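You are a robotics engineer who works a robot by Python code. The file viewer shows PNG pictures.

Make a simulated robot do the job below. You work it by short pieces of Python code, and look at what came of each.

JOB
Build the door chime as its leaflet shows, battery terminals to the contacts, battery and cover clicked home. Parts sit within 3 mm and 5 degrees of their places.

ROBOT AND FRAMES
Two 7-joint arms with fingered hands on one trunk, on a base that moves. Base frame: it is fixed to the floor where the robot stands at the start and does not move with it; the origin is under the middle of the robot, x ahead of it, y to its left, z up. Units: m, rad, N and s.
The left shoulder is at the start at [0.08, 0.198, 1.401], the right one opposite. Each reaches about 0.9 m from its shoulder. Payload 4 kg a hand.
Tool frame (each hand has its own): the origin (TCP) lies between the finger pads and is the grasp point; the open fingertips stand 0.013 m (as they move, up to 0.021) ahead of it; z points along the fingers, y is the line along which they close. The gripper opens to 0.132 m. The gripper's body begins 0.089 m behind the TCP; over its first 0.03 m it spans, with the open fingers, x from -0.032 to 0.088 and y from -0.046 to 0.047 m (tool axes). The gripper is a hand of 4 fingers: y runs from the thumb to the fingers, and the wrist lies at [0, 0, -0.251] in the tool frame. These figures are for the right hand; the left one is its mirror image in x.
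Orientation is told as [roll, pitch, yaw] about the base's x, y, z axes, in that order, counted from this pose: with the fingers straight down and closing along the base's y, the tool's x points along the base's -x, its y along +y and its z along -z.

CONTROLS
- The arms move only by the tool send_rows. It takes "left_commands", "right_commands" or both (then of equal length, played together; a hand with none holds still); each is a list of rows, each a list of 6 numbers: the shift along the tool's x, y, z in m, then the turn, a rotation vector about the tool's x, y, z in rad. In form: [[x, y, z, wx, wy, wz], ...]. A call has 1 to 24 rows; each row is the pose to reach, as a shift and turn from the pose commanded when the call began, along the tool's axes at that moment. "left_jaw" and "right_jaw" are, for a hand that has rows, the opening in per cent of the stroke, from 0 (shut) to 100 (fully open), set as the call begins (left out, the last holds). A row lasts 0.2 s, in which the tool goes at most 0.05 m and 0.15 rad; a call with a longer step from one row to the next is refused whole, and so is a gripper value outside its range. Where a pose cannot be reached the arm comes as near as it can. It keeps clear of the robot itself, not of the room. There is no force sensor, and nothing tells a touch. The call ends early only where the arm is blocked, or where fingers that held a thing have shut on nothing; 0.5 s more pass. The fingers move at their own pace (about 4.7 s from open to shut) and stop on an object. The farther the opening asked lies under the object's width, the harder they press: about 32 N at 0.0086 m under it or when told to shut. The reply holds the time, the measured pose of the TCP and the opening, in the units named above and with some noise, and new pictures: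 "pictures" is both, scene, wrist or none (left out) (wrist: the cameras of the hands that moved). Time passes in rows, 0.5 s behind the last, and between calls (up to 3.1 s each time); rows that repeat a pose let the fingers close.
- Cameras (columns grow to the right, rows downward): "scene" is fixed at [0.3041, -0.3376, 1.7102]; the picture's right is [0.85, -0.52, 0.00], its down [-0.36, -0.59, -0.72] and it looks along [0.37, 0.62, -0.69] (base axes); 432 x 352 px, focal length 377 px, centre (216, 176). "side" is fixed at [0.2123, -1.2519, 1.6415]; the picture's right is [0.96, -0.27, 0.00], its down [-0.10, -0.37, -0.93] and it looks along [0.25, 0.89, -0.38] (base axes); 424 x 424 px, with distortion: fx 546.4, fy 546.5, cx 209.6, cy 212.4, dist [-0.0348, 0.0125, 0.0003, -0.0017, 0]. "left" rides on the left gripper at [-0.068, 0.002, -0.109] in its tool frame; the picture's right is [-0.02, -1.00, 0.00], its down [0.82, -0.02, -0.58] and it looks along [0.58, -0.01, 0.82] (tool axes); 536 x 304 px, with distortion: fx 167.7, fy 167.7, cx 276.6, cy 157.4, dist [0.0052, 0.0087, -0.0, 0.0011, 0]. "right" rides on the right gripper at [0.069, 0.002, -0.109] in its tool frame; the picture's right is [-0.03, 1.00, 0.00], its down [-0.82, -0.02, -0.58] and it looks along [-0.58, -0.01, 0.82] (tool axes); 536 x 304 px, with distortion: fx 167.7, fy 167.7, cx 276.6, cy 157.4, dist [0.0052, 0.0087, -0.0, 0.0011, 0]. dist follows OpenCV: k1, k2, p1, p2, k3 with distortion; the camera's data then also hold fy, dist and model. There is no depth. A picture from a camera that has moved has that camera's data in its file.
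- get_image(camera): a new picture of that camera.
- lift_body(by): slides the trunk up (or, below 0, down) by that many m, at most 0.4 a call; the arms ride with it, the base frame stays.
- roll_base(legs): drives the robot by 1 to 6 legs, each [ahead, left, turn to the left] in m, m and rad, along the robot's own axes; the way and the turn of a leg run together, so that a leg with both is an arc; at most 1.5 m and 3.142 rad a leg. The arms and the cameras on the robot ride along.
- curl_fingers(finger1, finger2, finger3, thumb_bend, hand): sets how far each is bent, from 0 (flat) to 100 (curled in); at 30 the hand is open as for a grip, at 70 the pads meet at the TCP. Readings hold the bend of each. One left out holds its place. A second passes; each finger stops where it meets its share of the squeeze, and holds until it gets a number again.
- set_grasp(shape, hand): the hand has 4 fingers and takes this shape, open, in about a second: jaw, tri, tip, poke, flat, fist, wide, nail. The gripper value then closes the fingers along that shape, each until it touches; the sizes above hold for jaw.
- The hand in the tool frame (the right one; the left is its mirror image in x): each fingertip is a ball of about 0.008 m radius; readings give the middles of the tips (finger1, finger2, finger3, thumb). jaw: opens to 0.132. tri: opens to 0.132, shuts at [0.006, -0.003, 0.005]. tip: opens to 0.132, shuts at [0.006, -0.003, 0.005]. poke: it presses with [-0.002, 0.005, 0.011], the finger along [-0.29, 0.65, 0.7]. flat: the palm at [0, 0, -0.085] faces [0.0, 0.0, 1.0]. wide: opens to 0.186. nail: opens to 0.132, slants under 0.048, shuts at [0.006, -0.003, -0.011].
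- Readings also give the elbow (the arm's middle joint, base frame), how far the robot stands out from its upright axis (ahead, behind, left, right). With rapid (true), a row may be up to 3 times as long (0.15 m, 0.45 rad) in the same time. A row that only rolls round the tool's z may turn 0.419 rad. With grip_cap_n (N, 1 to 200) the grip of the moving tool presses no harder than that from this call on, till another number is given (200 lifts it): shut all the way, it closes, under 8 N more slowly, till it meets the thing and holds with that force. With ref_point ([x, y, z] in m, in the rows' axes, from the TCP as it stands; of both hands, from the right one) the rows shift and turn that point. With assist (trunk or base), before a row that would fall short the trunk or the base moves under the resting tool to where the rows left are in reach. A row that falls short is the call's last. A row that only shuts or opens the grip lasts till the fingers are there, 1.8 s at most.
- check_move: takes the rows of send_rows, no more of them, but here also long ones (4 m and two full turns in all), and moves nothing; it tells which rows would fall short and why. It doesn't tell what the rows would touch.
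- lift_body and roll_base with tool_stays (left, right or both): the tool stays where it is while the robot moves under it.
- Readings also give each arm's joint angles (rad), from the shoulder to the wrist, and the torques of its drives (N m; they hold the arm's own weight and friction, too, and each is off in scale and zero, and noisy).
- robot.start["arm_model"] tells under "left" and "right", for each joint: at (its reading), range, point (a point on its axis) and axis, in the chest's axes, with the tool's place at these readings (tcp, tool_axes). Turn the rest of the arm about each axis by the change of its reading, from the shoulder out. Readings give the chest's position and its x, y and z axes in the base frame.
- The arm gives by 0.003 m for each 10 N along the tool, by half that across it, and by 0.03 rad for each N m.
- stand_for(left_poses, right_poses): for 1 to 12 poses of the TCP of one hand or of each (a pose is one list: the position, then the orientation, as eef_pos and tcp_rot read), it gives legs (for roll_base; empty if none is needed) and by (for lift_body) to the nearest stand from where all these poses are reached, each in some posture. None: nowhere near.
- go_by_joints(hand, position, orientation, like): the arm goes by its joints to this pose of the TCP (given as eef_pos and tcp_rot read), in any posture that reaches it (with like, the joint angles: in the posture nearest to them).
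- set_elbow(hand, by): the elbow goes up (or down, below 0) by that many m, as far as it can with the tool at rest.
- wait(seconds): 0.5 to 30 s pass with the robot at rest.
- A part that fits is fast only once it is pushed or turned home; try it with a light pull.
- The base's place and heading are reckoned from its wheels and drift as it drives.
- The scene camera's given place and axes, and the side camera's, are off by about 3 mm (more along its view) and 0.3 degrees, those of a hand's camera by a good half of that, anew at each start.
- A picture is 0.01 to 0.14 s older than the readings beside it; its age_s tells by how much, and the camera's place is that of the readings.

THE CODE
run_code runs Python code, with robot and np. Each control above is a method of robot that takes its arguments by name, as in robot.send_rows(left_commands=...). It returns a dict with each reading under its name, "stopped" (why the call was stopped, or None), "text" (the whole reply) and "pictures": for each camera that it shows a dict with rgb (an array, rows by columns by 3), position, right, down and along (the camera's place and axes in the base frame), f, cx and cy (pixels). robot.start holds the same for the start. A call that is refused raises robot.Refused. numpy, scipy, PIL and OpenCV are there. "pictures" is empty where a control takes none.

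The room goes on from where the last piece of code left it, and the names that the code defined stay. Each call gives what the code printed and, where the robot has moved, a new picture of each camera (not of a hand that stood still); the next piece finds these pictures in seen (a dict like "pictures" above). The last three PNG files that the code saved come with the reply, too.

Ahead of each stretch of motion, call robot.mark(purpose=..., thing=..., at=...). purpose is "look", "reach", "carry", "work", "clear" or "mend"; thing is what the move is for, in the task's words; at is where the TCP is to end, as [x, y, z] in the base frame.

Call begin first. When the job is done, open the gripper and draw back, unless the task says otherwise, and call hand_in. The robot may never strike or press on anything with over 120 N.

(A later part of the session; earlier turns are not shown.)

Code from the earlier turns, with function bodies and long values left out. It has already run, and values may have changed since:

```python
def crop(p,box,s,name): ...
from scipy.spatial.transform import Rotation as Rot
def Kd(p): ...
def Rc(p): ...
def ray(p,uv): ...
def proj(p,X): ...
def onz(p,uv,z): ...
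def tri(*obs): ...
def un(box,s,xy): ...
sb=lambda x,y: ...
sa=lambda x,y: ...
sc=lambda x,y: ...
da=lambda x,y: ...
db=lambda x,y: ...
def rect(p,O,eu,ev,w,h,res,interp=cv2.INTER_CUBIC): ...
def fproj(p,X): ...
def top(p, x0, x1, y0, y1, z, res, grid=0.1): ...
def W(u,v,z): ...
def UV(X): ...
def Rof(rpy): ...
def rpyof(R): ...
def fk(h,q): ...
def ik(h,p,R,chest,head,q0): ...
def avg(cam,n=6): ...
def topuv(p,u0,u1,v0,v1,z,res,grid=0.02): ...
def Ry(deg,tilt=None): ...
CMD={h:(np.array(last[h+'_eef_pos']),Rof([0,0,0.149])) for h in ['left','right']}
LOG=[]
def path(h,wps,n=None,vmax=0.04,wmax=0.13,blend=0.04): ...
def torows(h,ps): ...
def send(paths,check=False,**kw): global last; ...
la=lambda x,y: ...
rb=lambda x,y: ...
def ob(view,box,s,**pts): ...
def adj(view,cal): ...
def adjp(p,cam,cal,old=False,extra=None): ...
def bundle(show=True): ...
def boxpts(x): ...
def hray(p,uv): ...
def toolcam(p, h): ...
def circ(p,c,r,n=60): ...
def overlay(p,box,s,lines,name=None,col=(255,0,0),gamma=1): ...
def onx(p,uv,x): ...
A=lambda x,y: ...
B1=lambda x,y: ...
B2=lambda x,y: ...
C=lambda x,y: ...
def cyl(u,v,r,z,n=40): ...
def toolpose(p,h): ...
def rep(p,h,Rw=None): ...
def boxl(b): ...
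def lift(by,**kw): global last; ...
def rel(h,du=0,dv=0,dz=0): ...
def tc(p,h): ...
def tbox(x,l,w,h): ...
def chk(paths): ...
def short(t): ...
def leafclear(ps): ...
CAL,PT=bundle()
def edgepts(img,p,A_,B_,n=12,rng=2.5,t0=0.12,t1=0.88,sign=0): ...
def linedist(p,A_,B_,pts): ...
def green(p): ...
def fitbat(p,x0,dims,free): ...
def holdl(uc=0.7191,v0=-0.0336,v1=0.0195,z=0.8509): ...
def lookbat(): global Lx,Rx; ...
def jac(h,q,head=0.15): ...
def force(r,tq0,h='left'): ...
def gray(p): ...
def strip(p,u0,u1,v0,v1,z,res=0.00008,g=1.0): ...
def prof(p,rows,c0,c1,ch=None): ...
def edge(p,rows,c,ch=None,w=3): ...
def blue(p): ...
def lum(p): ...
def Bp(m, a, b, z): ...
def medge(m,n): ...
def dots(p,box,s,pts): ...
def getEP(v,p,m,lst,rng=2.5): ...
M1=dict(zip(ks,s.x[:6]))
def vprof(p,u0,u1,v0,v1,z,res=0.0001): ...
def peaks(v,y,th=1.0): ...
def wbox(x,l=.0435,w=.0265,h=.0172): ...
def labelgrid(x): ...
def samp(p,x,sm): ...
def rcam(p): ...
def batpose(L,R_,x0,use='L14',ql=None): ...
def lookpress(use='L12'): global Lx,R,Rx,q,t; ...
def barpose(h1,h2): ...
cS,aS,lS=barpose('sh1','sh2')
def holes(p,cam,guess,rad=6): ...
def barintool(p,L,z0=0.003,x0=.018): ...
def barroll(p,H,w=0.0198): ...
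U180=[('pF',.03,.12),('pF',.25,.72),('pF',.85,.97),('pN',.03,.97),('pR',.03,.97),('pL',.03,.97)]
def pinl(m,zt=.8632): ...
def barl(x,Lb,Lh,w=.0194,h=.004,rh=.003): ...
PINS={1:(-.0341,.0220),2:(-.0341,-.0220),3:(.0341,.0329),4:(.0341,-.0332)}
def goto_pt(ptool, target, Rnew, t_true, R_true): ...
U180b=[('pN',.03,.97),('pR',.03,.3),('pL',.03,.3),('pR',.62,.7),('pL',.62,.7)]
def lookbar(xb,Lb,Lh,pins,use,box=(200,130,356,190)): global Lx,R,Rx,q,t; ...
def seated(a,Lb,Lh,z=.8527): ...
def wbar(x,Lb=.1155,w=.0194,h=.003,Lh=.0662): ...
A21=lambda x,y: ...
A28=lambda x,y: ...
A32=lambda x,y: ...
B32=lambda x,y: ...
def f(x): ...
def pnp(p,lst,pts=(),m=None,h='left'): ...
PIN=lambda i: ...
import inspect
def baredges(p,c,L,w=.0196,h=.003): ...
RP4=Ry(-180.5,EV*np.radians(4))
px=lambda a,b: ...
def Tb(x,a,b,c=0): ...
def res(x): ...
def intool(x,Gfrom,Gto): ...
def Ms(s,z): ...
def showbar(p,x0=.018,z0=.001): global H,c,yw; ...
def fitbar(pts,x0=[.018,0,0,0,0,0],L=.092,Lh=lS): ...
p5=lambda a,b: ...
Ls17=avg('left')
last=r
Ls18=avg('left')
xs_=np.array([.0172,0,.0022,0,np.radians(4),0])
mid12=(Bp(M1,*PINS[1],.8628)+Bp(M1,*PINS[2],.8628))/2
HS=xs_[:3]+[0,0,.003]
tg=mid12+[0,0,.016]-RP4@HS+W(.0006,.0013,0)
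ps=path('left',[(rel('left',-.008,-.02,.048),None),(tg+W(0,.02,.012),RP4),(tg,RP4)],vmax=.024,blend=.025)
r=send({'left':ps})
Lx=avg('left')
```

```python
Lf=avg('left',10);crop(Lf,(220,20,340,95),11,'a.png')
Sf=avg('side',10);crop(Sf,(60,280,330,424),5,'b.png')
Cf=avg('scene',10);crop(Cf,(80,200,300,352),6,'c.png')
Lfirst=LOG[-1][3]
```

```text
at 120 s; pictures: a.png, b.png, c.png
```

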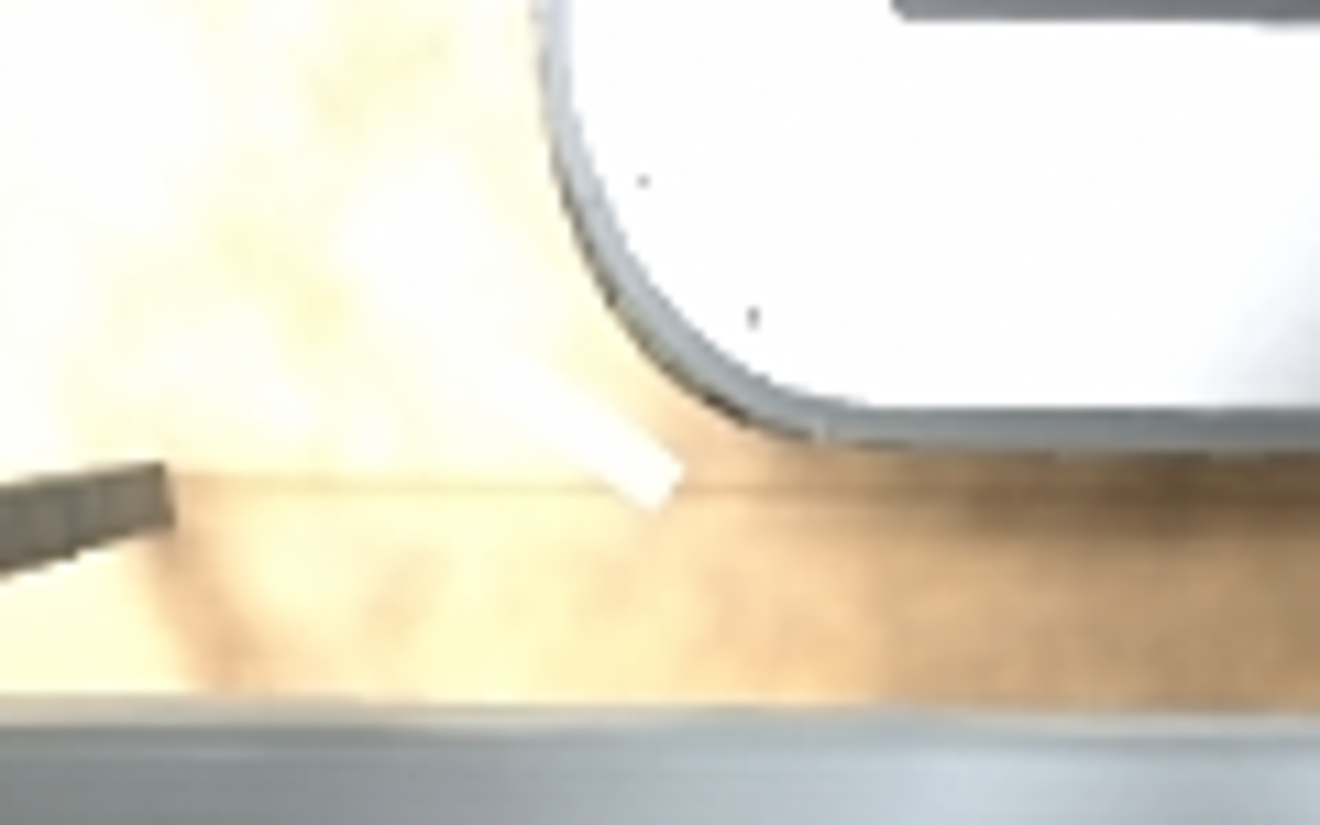

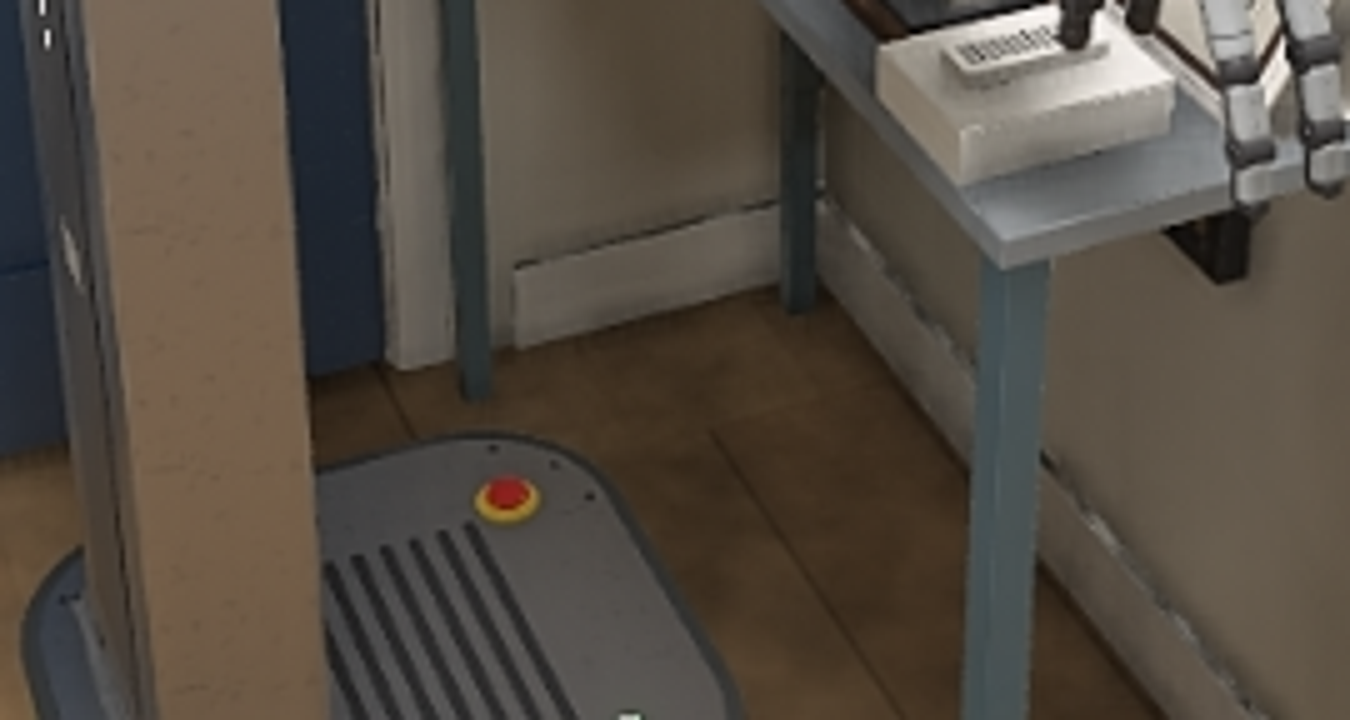

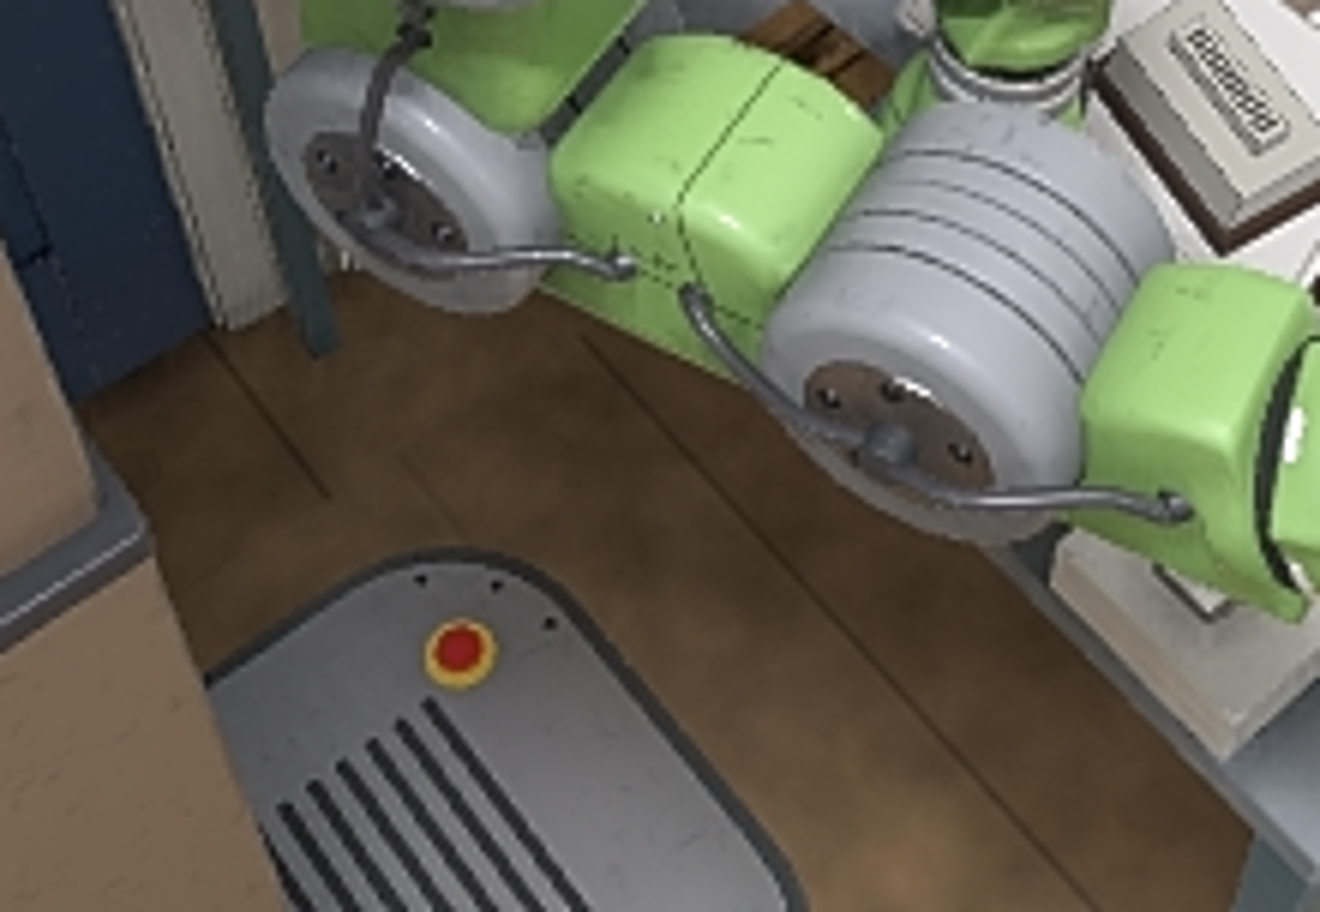

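```python
qf=adjp(Lf,'left',CAL)
for u_ in [(220+668/11-.5,20+492/11-.5),(220+470/11-.5,20+350/11-.5),(220+684/11-.5,20+470/11-.5),(220+650/11-.5,20+514/11-.5)]:
    print([UV(onz(qf,u_,z)) for z in (0,.1,.2,.3)])
print('side',[UV(onz(Sf,(186,423),z)) for z in (0,.1,.2,.3,.4)])
print('leg',UV(onz(qf,(220+168/11-.5,20+465/11-.5),0)),UV(onz(qf,(220+172/11-.5,20+525/11-.5),0)))
Rf=avg('right');crop(Rf,(268,0,536,152),5,'b.png')
crop(Lfirst,(130,0,400,220),5,'a.png');crop(Lf,(130,0,400,220),5,'c.png')
print(UV(np.array([0.359, 0.2725,0])))
```

```text
[array([0.6486, 0.0408, 0.    ]), array([0.6444, 0.0387, 0.1   ]), array([0.6403, 0.0366, 0.2   ]), array([0.6362, 0.0346, 0.3   ])]
[array([ 0.5934, -0.0512,  0.    ]), array([ 0.5947, -0.044 ,  0.1   ]), array([ 0.5961, -0.0369,  0.2   ]), array([ 0.5975, -0.0298,  0.3   ])]
[array([0.6395, 0.0481, 0.    ]), array([0.6363, 0.0453, 0.1   ]), array([0.633 , 0.0425, 0.2   ]), array([0.6298, 0.0397, 0.3   ])]
[array([0.6578, 0.0325, 0.    ]), array([0.6527, 0.0312, 0.1   ]), array([0.6477, 0.03  , 0.2   ]), array([0.6426, 0.0287, 0.3   ])]
side [array([0.6388, 0.3537, 0.    ]), array([0.6014, 0.2548, 0.1   ]), array([0.564 , 0.1559, 0.2   ]), array([0.5266, 0.057 , 0.3   ]), array([ 0.4892, -0.0419,  0.4   ])]
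leg [ 0.6407 -0.1945  0.    ] [ 0.6655 -0.1955  0.    ]
[0.3953 0.2164 0.    ]
at 120 s; pictures: b.png, a.png, c.png
```

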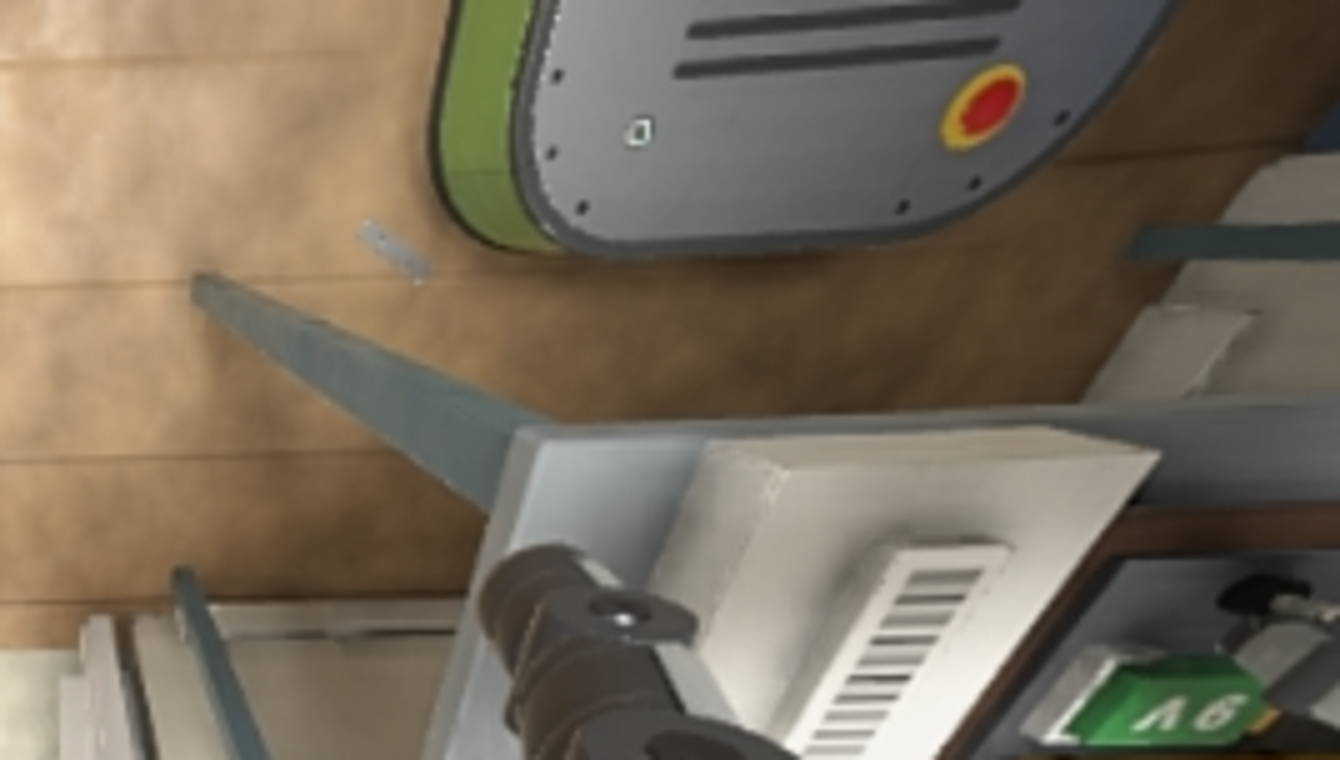

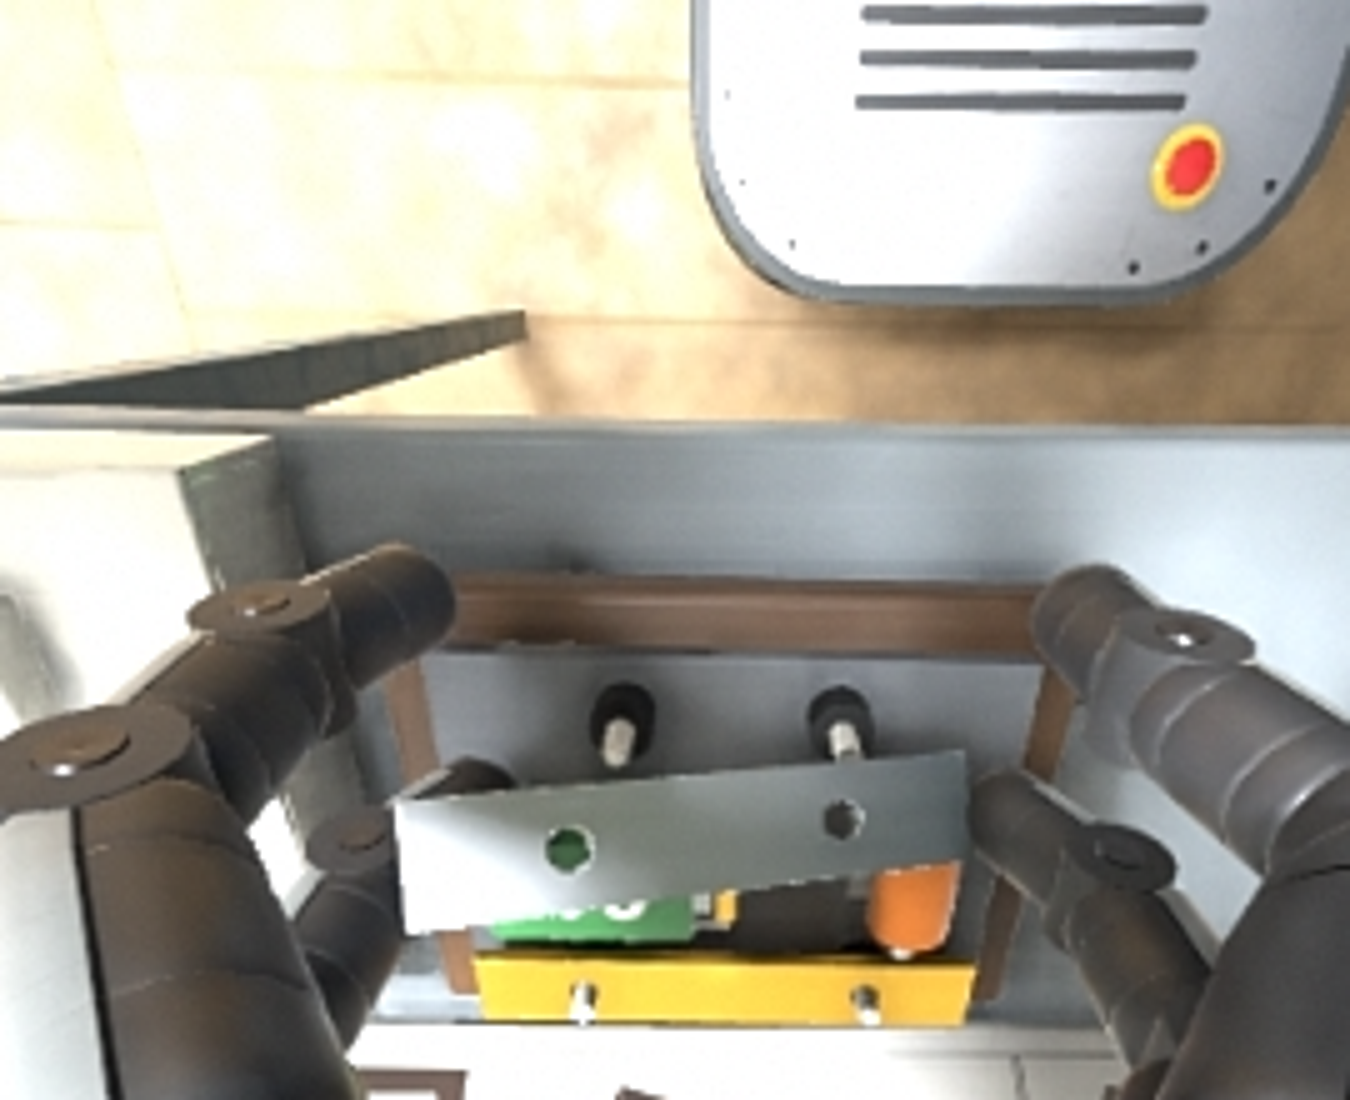

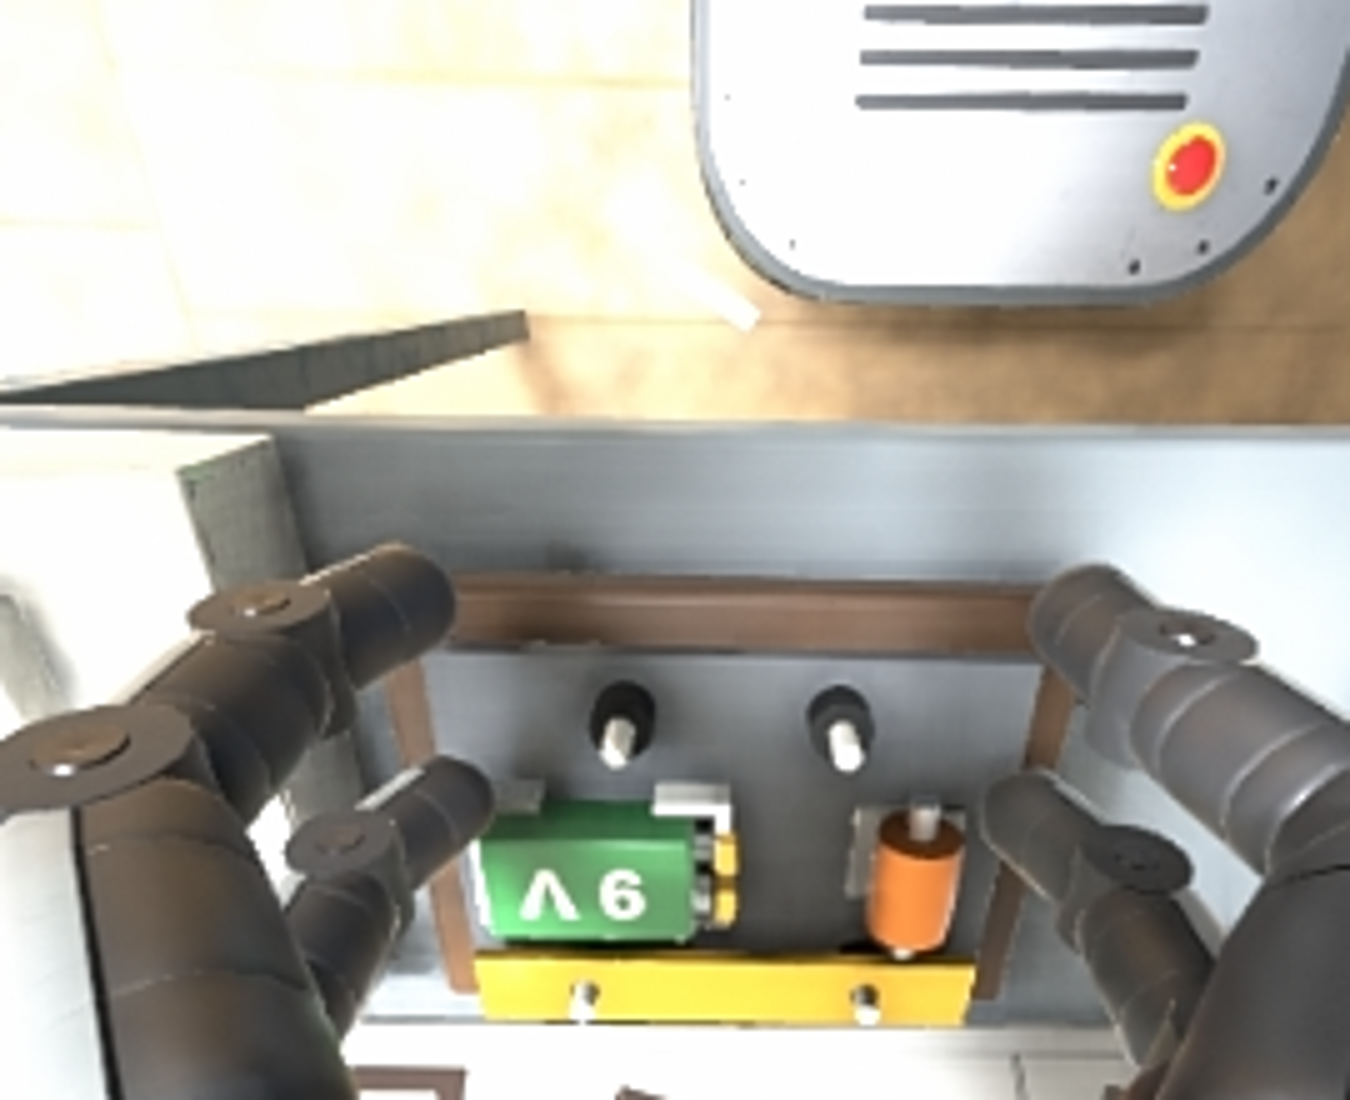

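```python
qr=rcam(Rf)
A_=onz(qr,(268+365/5-.5,228/5-.5),.003);B_=onz(qr,(268+424/5-.5,275/5-.5),.003);print(UV(A_),UV(B_),np.linalg.norm(A_-B_))
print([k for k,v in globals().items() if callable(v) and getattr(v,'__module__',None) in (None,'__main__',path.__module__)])
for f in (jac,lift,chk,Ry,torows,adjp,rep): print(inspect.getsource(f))
print(robot.start['arm_model']['left'])
print(last['text'])
crop(Rf,(0,0,536,304),3,'a.png')
for k in ('scene','side'): crop(robot.start['pictures'][k],(0,0,424,352 if k=='scene' else 424),2,'b.png' if k=='scene' else 'c.png')
```

```text
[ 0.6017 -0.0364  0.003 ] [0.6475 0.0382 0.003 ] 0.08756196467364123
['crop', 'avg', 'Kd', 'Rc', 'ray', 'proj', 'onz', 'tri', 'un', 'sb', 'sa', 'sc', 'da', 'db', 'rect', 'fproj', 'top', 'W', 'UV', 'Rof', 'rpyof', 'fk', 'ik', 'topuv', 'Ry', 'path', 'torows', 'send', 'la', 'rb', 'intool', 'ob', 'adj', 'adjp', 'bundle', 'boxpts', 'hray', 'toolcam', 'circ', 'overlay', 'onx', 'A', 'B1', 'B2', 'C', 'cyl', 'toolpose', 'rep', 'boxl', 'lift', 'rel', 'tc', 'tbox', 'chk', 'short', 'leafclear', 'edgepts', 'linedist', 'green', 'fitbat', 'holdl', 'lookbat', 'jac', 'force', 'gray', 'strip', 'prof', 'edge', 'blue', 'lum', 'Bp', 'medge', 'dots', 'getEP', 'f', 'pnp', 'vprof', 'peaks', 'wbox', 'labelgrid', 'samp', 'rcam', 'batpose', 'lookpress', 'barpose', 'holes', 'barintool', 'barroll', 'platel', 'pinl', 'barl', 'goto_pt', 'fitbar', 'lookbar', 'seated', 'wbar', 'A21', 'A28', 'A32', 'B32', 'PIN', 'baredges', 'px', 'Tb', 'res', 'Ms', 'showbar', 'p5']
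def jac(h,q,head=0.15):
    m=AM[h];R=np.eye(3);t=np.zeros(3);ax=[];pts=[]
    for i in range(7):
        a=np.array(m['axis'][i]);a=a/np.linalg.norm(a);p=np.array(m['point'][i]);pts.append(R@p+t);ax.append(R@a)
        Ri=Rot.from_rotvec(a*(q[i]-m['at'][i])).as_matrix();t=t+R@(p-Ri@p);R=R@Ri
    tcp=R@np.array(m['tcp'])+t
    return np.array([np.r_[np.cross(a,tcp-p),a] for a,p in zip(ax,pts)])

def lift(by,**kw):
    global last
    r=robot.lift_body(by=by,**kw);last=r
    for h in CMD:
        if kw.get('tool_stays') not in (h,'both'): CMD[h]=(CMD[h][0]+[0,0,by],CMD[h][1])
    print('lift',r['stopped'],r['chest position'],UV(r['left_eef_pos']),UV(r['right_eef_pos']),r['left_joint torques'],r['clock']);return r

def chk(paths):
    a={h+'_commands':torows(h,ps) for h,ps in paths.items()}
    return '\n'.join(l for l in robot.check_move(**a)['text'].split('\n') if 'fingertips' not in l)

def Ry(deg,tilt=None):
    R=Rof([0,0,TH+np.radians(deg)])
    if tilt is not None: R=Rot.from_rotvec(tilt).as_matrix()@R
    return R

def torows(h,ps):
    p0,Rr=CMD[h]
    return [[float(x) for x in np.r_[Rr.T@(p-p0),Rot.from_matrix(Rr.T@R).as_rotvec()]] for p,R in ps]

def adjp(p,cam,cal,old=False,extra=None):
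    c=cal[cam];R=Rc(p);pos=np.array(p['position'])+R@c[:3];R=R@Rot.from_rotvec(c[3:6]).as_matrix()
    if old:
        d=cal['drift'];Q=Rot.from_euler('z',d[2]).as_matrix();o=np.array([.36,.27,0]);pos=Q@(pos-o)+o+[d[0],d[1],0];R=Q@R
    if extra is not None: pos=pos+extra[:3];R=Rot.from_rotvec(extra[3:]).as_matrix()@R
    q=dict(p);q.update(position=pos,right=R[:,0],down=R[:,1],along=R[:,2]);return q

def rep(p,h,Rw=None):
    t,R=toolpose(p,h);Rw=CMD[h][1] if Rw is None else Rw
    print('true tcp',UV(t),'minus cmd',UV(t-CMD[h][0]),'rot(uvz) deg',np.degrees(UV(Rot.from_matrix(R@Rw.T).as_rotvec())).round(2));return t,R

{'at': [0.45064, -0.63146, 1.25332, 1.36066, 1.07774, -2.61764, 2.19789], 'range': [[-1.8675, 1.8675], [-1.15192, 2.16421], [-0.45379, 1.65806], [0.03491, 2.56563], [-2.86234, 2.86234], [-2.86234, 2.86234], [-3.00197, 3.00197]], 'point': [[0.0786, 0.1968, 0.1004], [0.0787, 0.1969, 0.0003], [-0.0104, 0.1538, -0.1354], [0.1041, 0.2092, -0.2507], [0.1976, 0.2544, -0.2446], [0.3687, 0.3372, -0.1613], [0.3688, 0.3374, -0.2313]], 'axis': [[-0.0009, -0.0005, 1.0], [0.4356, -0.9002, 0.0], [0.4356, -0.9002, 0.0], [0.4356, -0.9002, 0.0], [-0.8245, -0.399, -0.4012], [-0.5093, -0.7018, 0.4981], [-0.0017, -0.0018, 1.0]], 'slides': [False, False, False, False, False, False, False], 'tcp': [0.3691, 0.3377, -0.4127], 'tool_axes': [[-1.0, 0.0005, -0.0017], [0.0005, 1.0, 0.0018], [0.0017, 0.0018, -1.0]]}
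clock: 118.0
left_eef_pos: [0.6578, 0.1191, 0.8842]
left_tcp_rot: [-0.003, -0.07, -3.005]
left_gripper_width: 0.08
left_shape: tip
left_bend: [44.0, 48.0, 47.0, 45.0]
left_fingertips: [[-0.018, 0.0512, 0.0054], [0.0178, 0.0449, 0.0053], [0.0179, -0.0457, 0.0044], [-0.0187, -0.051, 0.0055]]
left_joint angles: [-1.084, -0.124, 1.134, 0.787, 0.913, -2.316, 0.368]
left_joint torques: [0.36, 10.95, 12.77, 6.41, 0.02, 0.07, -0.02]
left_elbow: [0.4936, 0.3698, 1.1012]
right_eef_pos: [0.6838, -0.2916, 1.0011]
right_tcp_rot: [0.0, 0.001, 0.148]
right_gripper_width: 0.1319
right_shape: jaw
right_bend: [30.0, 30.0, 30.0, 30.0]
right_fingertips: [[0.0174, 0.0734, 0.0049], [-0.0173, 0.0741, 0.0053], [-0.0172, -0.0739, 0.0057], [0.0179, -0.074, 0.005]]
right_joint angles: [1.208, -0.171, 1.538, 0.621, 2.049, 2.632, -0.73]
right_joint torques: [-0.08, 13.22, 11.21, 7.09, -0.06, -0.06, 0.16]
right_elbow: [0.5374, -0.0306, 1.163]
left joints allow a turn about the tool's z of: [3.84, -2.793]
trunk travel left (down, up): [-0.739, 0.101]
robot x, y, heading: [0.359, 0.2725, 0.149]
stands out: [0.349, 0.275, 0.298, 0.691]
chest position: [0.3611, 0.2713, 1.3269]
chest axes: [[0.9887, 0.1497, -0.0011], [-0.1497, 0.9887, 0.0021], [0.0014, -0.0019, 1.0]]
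at 120 s; pictures: a.png, b.png, c.png
```

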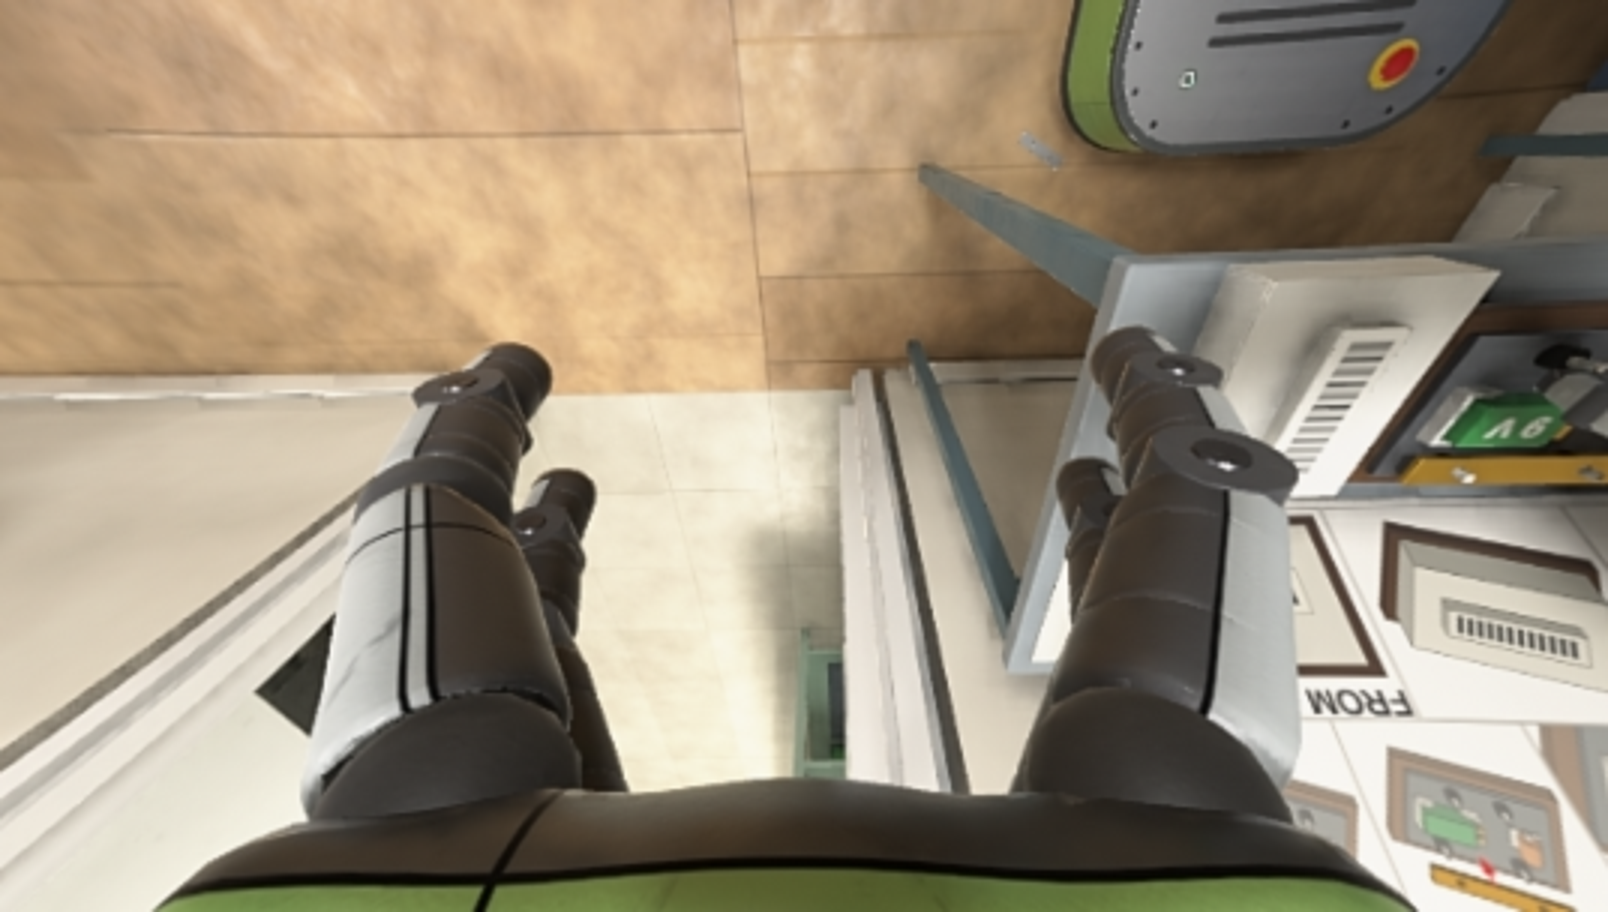

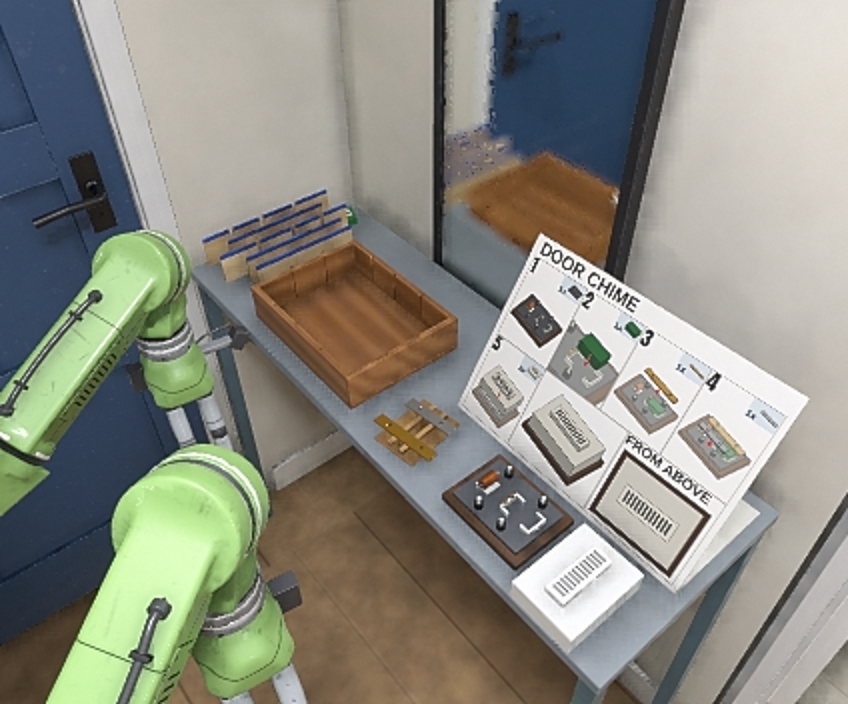

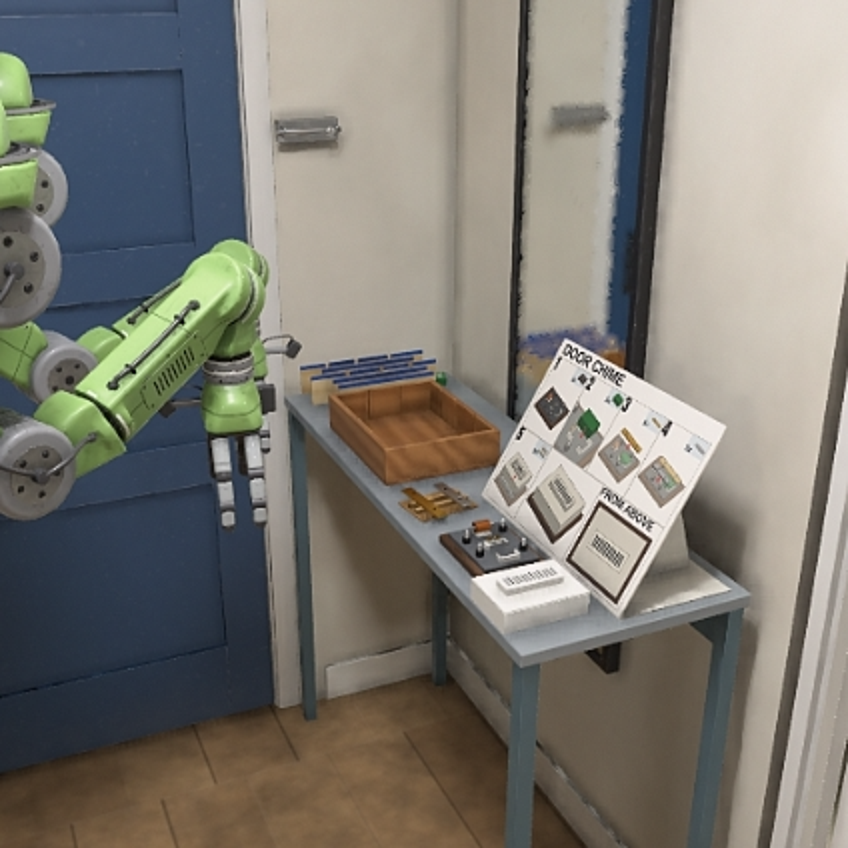

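```python
cF=(A_+B_)/2;dF=UV(B_-A_);aF=-np.degrees(np.arctan2(dF[0],dF[1]));print(UV(cF),aF)
RF=Ry(-90+aF)
po=[list(map(float,np.r_[cF[:2],z,rpyof(RF)])) for z in (0.0,0.05,0.15)]
print(robot.stand_for(left_poses=po)['text'])
```

```text
[0.6246 0.0009 0.003 ] -31.491484387725915
legs: [[-0.15, -0.3, 0.0]]
by: -0.7
at 120 s; pictures: scene, side
```

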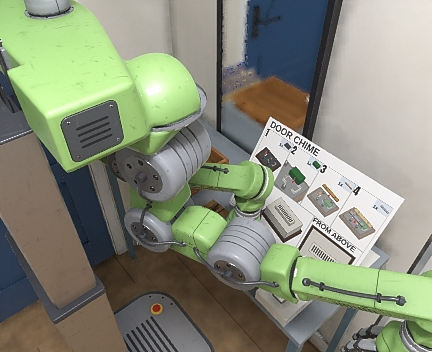

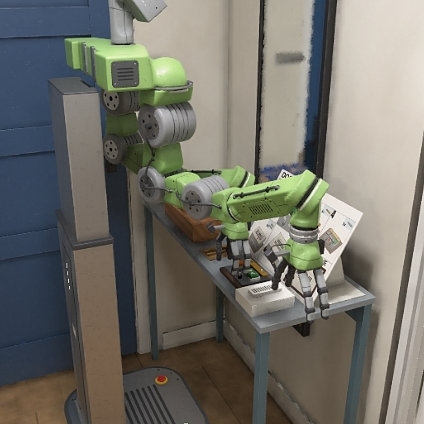

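```python
q0=np.array(last['left_joint angles']);ch=np.array(last['chest position'])
for du,dv in [(-.18,-.1),(-.18,-.2),(-.18,-.3),(-.2,-.2),(-.2,-.3),(-.2,-.35)]:
    for by in (-.72,):
        for z in (-.005,.1):
            qq,e,pts=ik('left',np.r_[cF[:2],z],RF,ch+W(du,dv,by),.15,q0)
            print(du,dv,by,z,qq.round(2),round(e,4),'elbow',UV(pts[3]))
```

```text
-0.18 -0.1 -0.72 -0.005 [-0.76  0.12  0.65  0.6   0.49 -1.63  0.7 ] 0.0 elbow [0.413  0.2011 0.3438]
-0.18 -0.1 -0.72 0.1 [-0.76 -0.06  0.98  0.72  0.67 -2.01  0.87] 0.0 elbow [0.4018 0.2118 0.3669]
-0.18 -0.2 -0.72 -0.005 [-0.57 -0.2   0.82  0.8   0.52 -1.71  0.54] 0.0 elbow [0.3752 0.1611 0.3271]
-0.18 -0.2 -0.72 0.1 [-0.57 -0.35  1.11  0.93  0.71 -2.08  0.73] 0.0 elbow [0.3661 0.1669 0.352 ]
-0.18 -0.3 -0.72 -0.005 [-0.33 -0.38  0.87  0.95  0.54 -1.74  0.31] 0.0 elbow [0.3422 0.0964 0.3203]
-0.18 -0.3 -0.72 0.1 [-0.33 -0.53  1.12  1.12  0.73 -2.12  0.51] 0.0 elbow [0.3337 0.0993 0.3435]
-0.2 -0.2 -0.72 -0.005 [-0.55 -0.12  0.78  0.75  0.52 -1.69  0.51] 0.0 elbow [0.3718 0.154  0.3301]
-0.2 -0.2 -0.72 0.1 [-0.55 -0.27  1.07  0.88  0.7  -2.07  0.69] 0.0 elbow [0.3618 0.16   0.3544]
-0.2 -0.3 -0.72 -0.005 [-0.31 -0.3   0.84  0.9   0.53 -1.73  0.29] 0.0 elbow [0.3409 0.0913 0.3218]
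-0.2 -0.3 -0.72 0.1 [-0.31 -0.45  1.11  1.05  0.73 -2.11  0.48] 0.0 elbow [0.332  0.0942 0.3451]
-0.2 -0.35 -0.72 -0.005 [-0.18 -0.35  0.85  0.94  0.54 -1.74  0.16] 0.0 elbow [0.3308 0.0525 0.3197]
-0.2 -0.35 -0.72 0.1 [-0.18 -0.49  1.1   1.11  0.74 -2.13  0.36] 0.0 elbow [0.3222 0.054  0.3419]
at 120 s; pictures: none, as the robot has not moved
```

```python
robot.mark(purpose='mend',thing='steel bar',at=[float(cF[0]),float(cF[1]),0.005])
r=send({'left':path('left',[(rel('left',0,.005,.04),None),(W(.665,.19,.93),RF)],blend=.025)})
st0=np.array(last['robot x, y, heading'])
def drive(legs):
    global last
    s0=np.array(last['robot x, y, heading']);r=robot.roll_base(legs=legs);last=r;s1=np.array(r['robot x, y, heading'])
    Q=Rot.from_euler('z',s1[2]-s0[2]).as_matrix()
    for h in CMD: CMD[h]=(Q@(CMD[h][0]-np.r_[s0[:2],0])+np.r_[s1[:2],0],Q@CMD[h][1])
    print('drive',r['stopped'],s1,UV(np.r_[s1[:2],0]),'cmd',UV(CMD['left'][0]),'meas',UV(r['left_eef_pos']),r['stands out'],r['clock']);return r
r=drive([[-.19,-.2,0]])
```

```text
left cmd [0.665 0.19  0.93 ] meas [0.6634 0.1906 0.9297] bycam [0.6625 0.1895 0.9296] rot err [-0.003 -0.002 -0.003] w 0.0849
  q [-0.878, -0.97, 1.613, 1.251, 0.927, -2.421, 1.25] tq [-0.45, 3.94, 11.35, 5.97, -0.05, -0.04, 0.05] bend [44.0, 44.0, 44.0, 44.0] 
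  tips [[-0.018, 0.0512, 0.0054], [0.0178, 0.0497, 0.0062], [0.0172, -0.0505, 0.0055], [-0.0187, -0.051, 0.0055]]
stopped None clock 122.0 chest [0.3607, 0.2731, 1.326]
["left joints allow a turn about the tool's z of: [4.538, -1.745]"]
drive None [0.203  0.0498 0.146 ] [0.2081 0.0192 0.    ] cmd [ 0.4777 -0.008   0.93  ] meas [ 0.4748 -0.0123  0.9301] [0.343, 0.275, 0.388, 0.692] 124.6
at 125 s; pictures: scene, right, left, side
```

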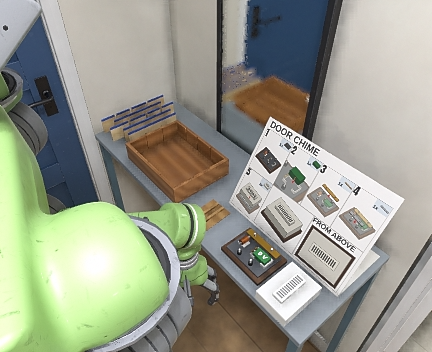

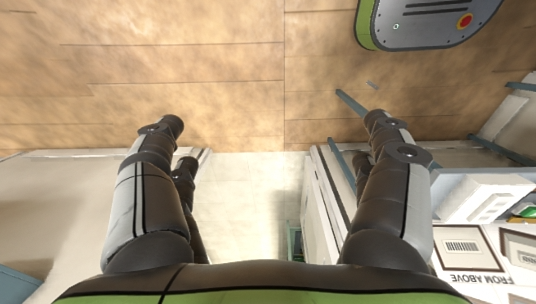

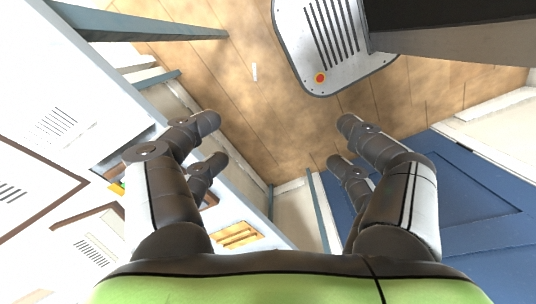

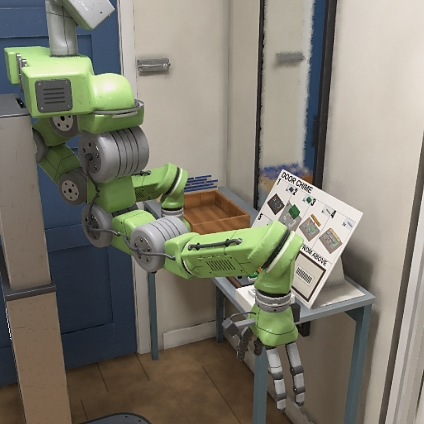

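```python
r=lift(-.4)
r=robot.set_grasp(shape='nail',hand='left');last=r;print(r['left_fingertips'],r['left_shape'],r['left_gripper_width'])
Lg=avg('left');crop(Lg,(0,0,536,304),3,'a.png')
```

```text
lift None [0.203, 0.0479, 0.9296] [ 0.4758 -0.0119  0.5294] [ 0.442  -0.591   0.6012] [0.24, 3.35, 11.68, 6.24, 0.12, -0.02, 0.04] 130.2
[[-0.0185, 0.0722, 0.006], [0.0185, 0.0722, 0.0058], [0.0185, -0.0748, 0.005], [-0.0173, -0.0726, 0.006]] nail 0.1267
at 131 s; pictures: scene, right, left, side, a.png
```

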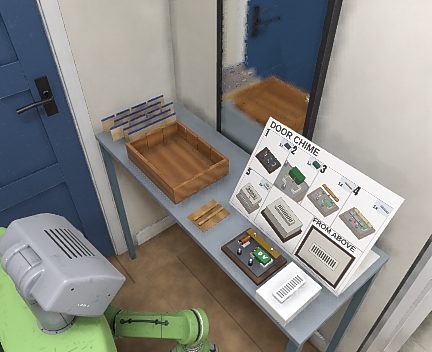

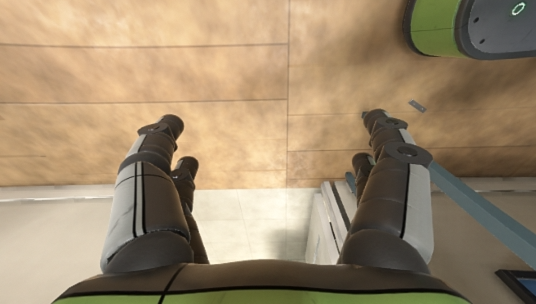

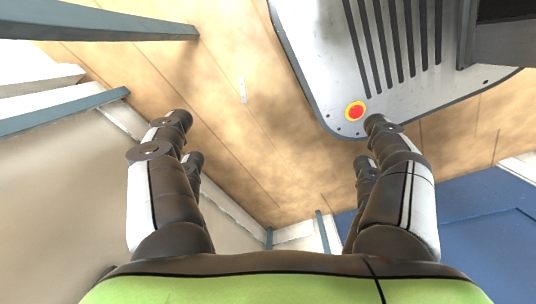

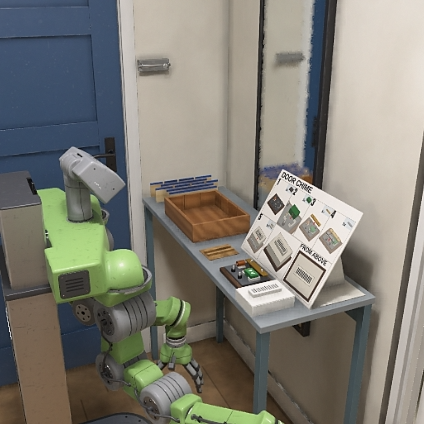

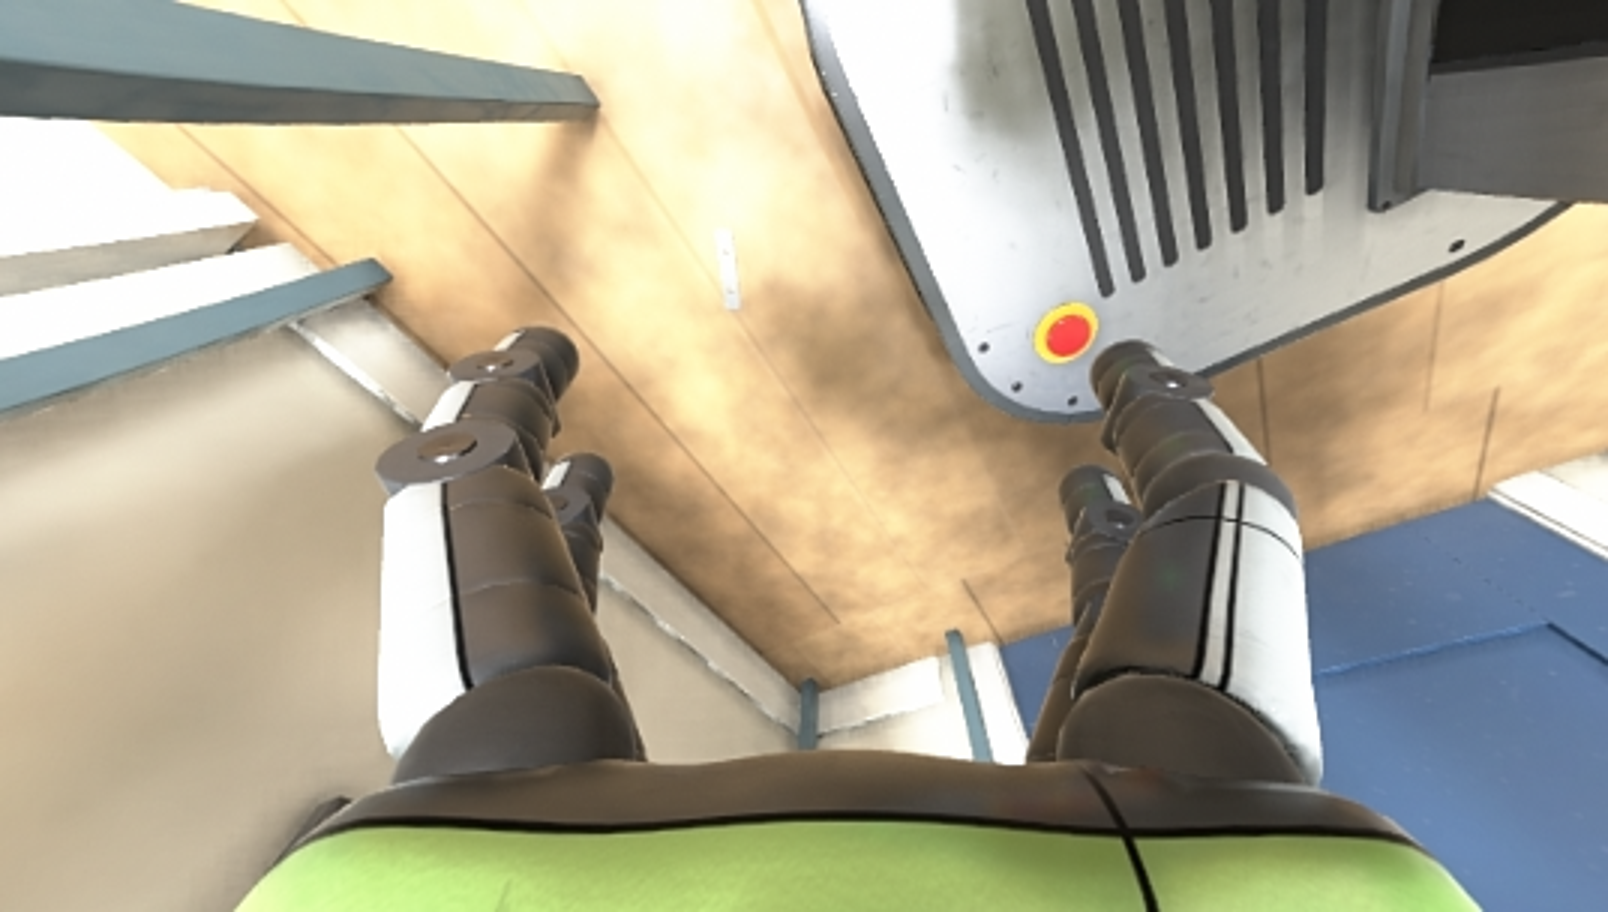

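```python
CMD['left']=(np.array(last['left_eef_pos']),CMD['left'][1])
qg=adjp(Lg,'left',CAL)
A_=onz(qg,(724/3-.5,229/3-.5),.003);B_=onz(qg,(733/3-.5,309/3-.5),.003);print(UV(A_),UV(B_),np.linalg.norm(A_-B_))
cF=(A_+B_)/2;dF=UV(B_-A_);aF=-np.degrees(np.arctan2(dF[0],dF[1]));print(UV(cF),aF);RF=Ry(-90+aF)
ps=path('left',[(rel('left',.03,0,-.145),RF),(np.r_[cF[:2],.375],RF)],blend=.04)
print(chk({'left':ps}))
r=send({'left':ps},left_jaw=25)
```

```text
[ 0.6033 -0.0425  0.003 ] [0.6495 0.0365 0.003 ] 0.09154120251588256
[ 0.6264 -0.003   0.003 ] -30.328014534602037
every row is in reach
left cmd [ 0.6264 -0.003   0.375 ] meas [ 0.6246 -0.0002  0.3743] bycam [ 0.6232 -0.0016  0.3756] rot err [ 0.002  0.005 -0.003] w 0.0347
  q [-0.572, -0.257, 0.963, 0.874, 0.623, -1.929, 0.665] tq [-0.23, 8.63, 11.47, 6.42, -0.1, 0.06, 0.05] bend [65.0, 65.0, 65.0, 45.0] 
  tips [[-0.0185, 0.0241, -0.0106], [0.0184, 0.0229, -0.011], [0.0183, -0.0237, -0.0109], [-0.0177, -0.0284, -0.0101]]
stopped None clock 133.4 chest [0.2039, 0.0474, 0.926]
["left joints allow a turn about the tool's z of: [3.665, -2.443]"]
at 134 s; pictures: scene, left, side
```

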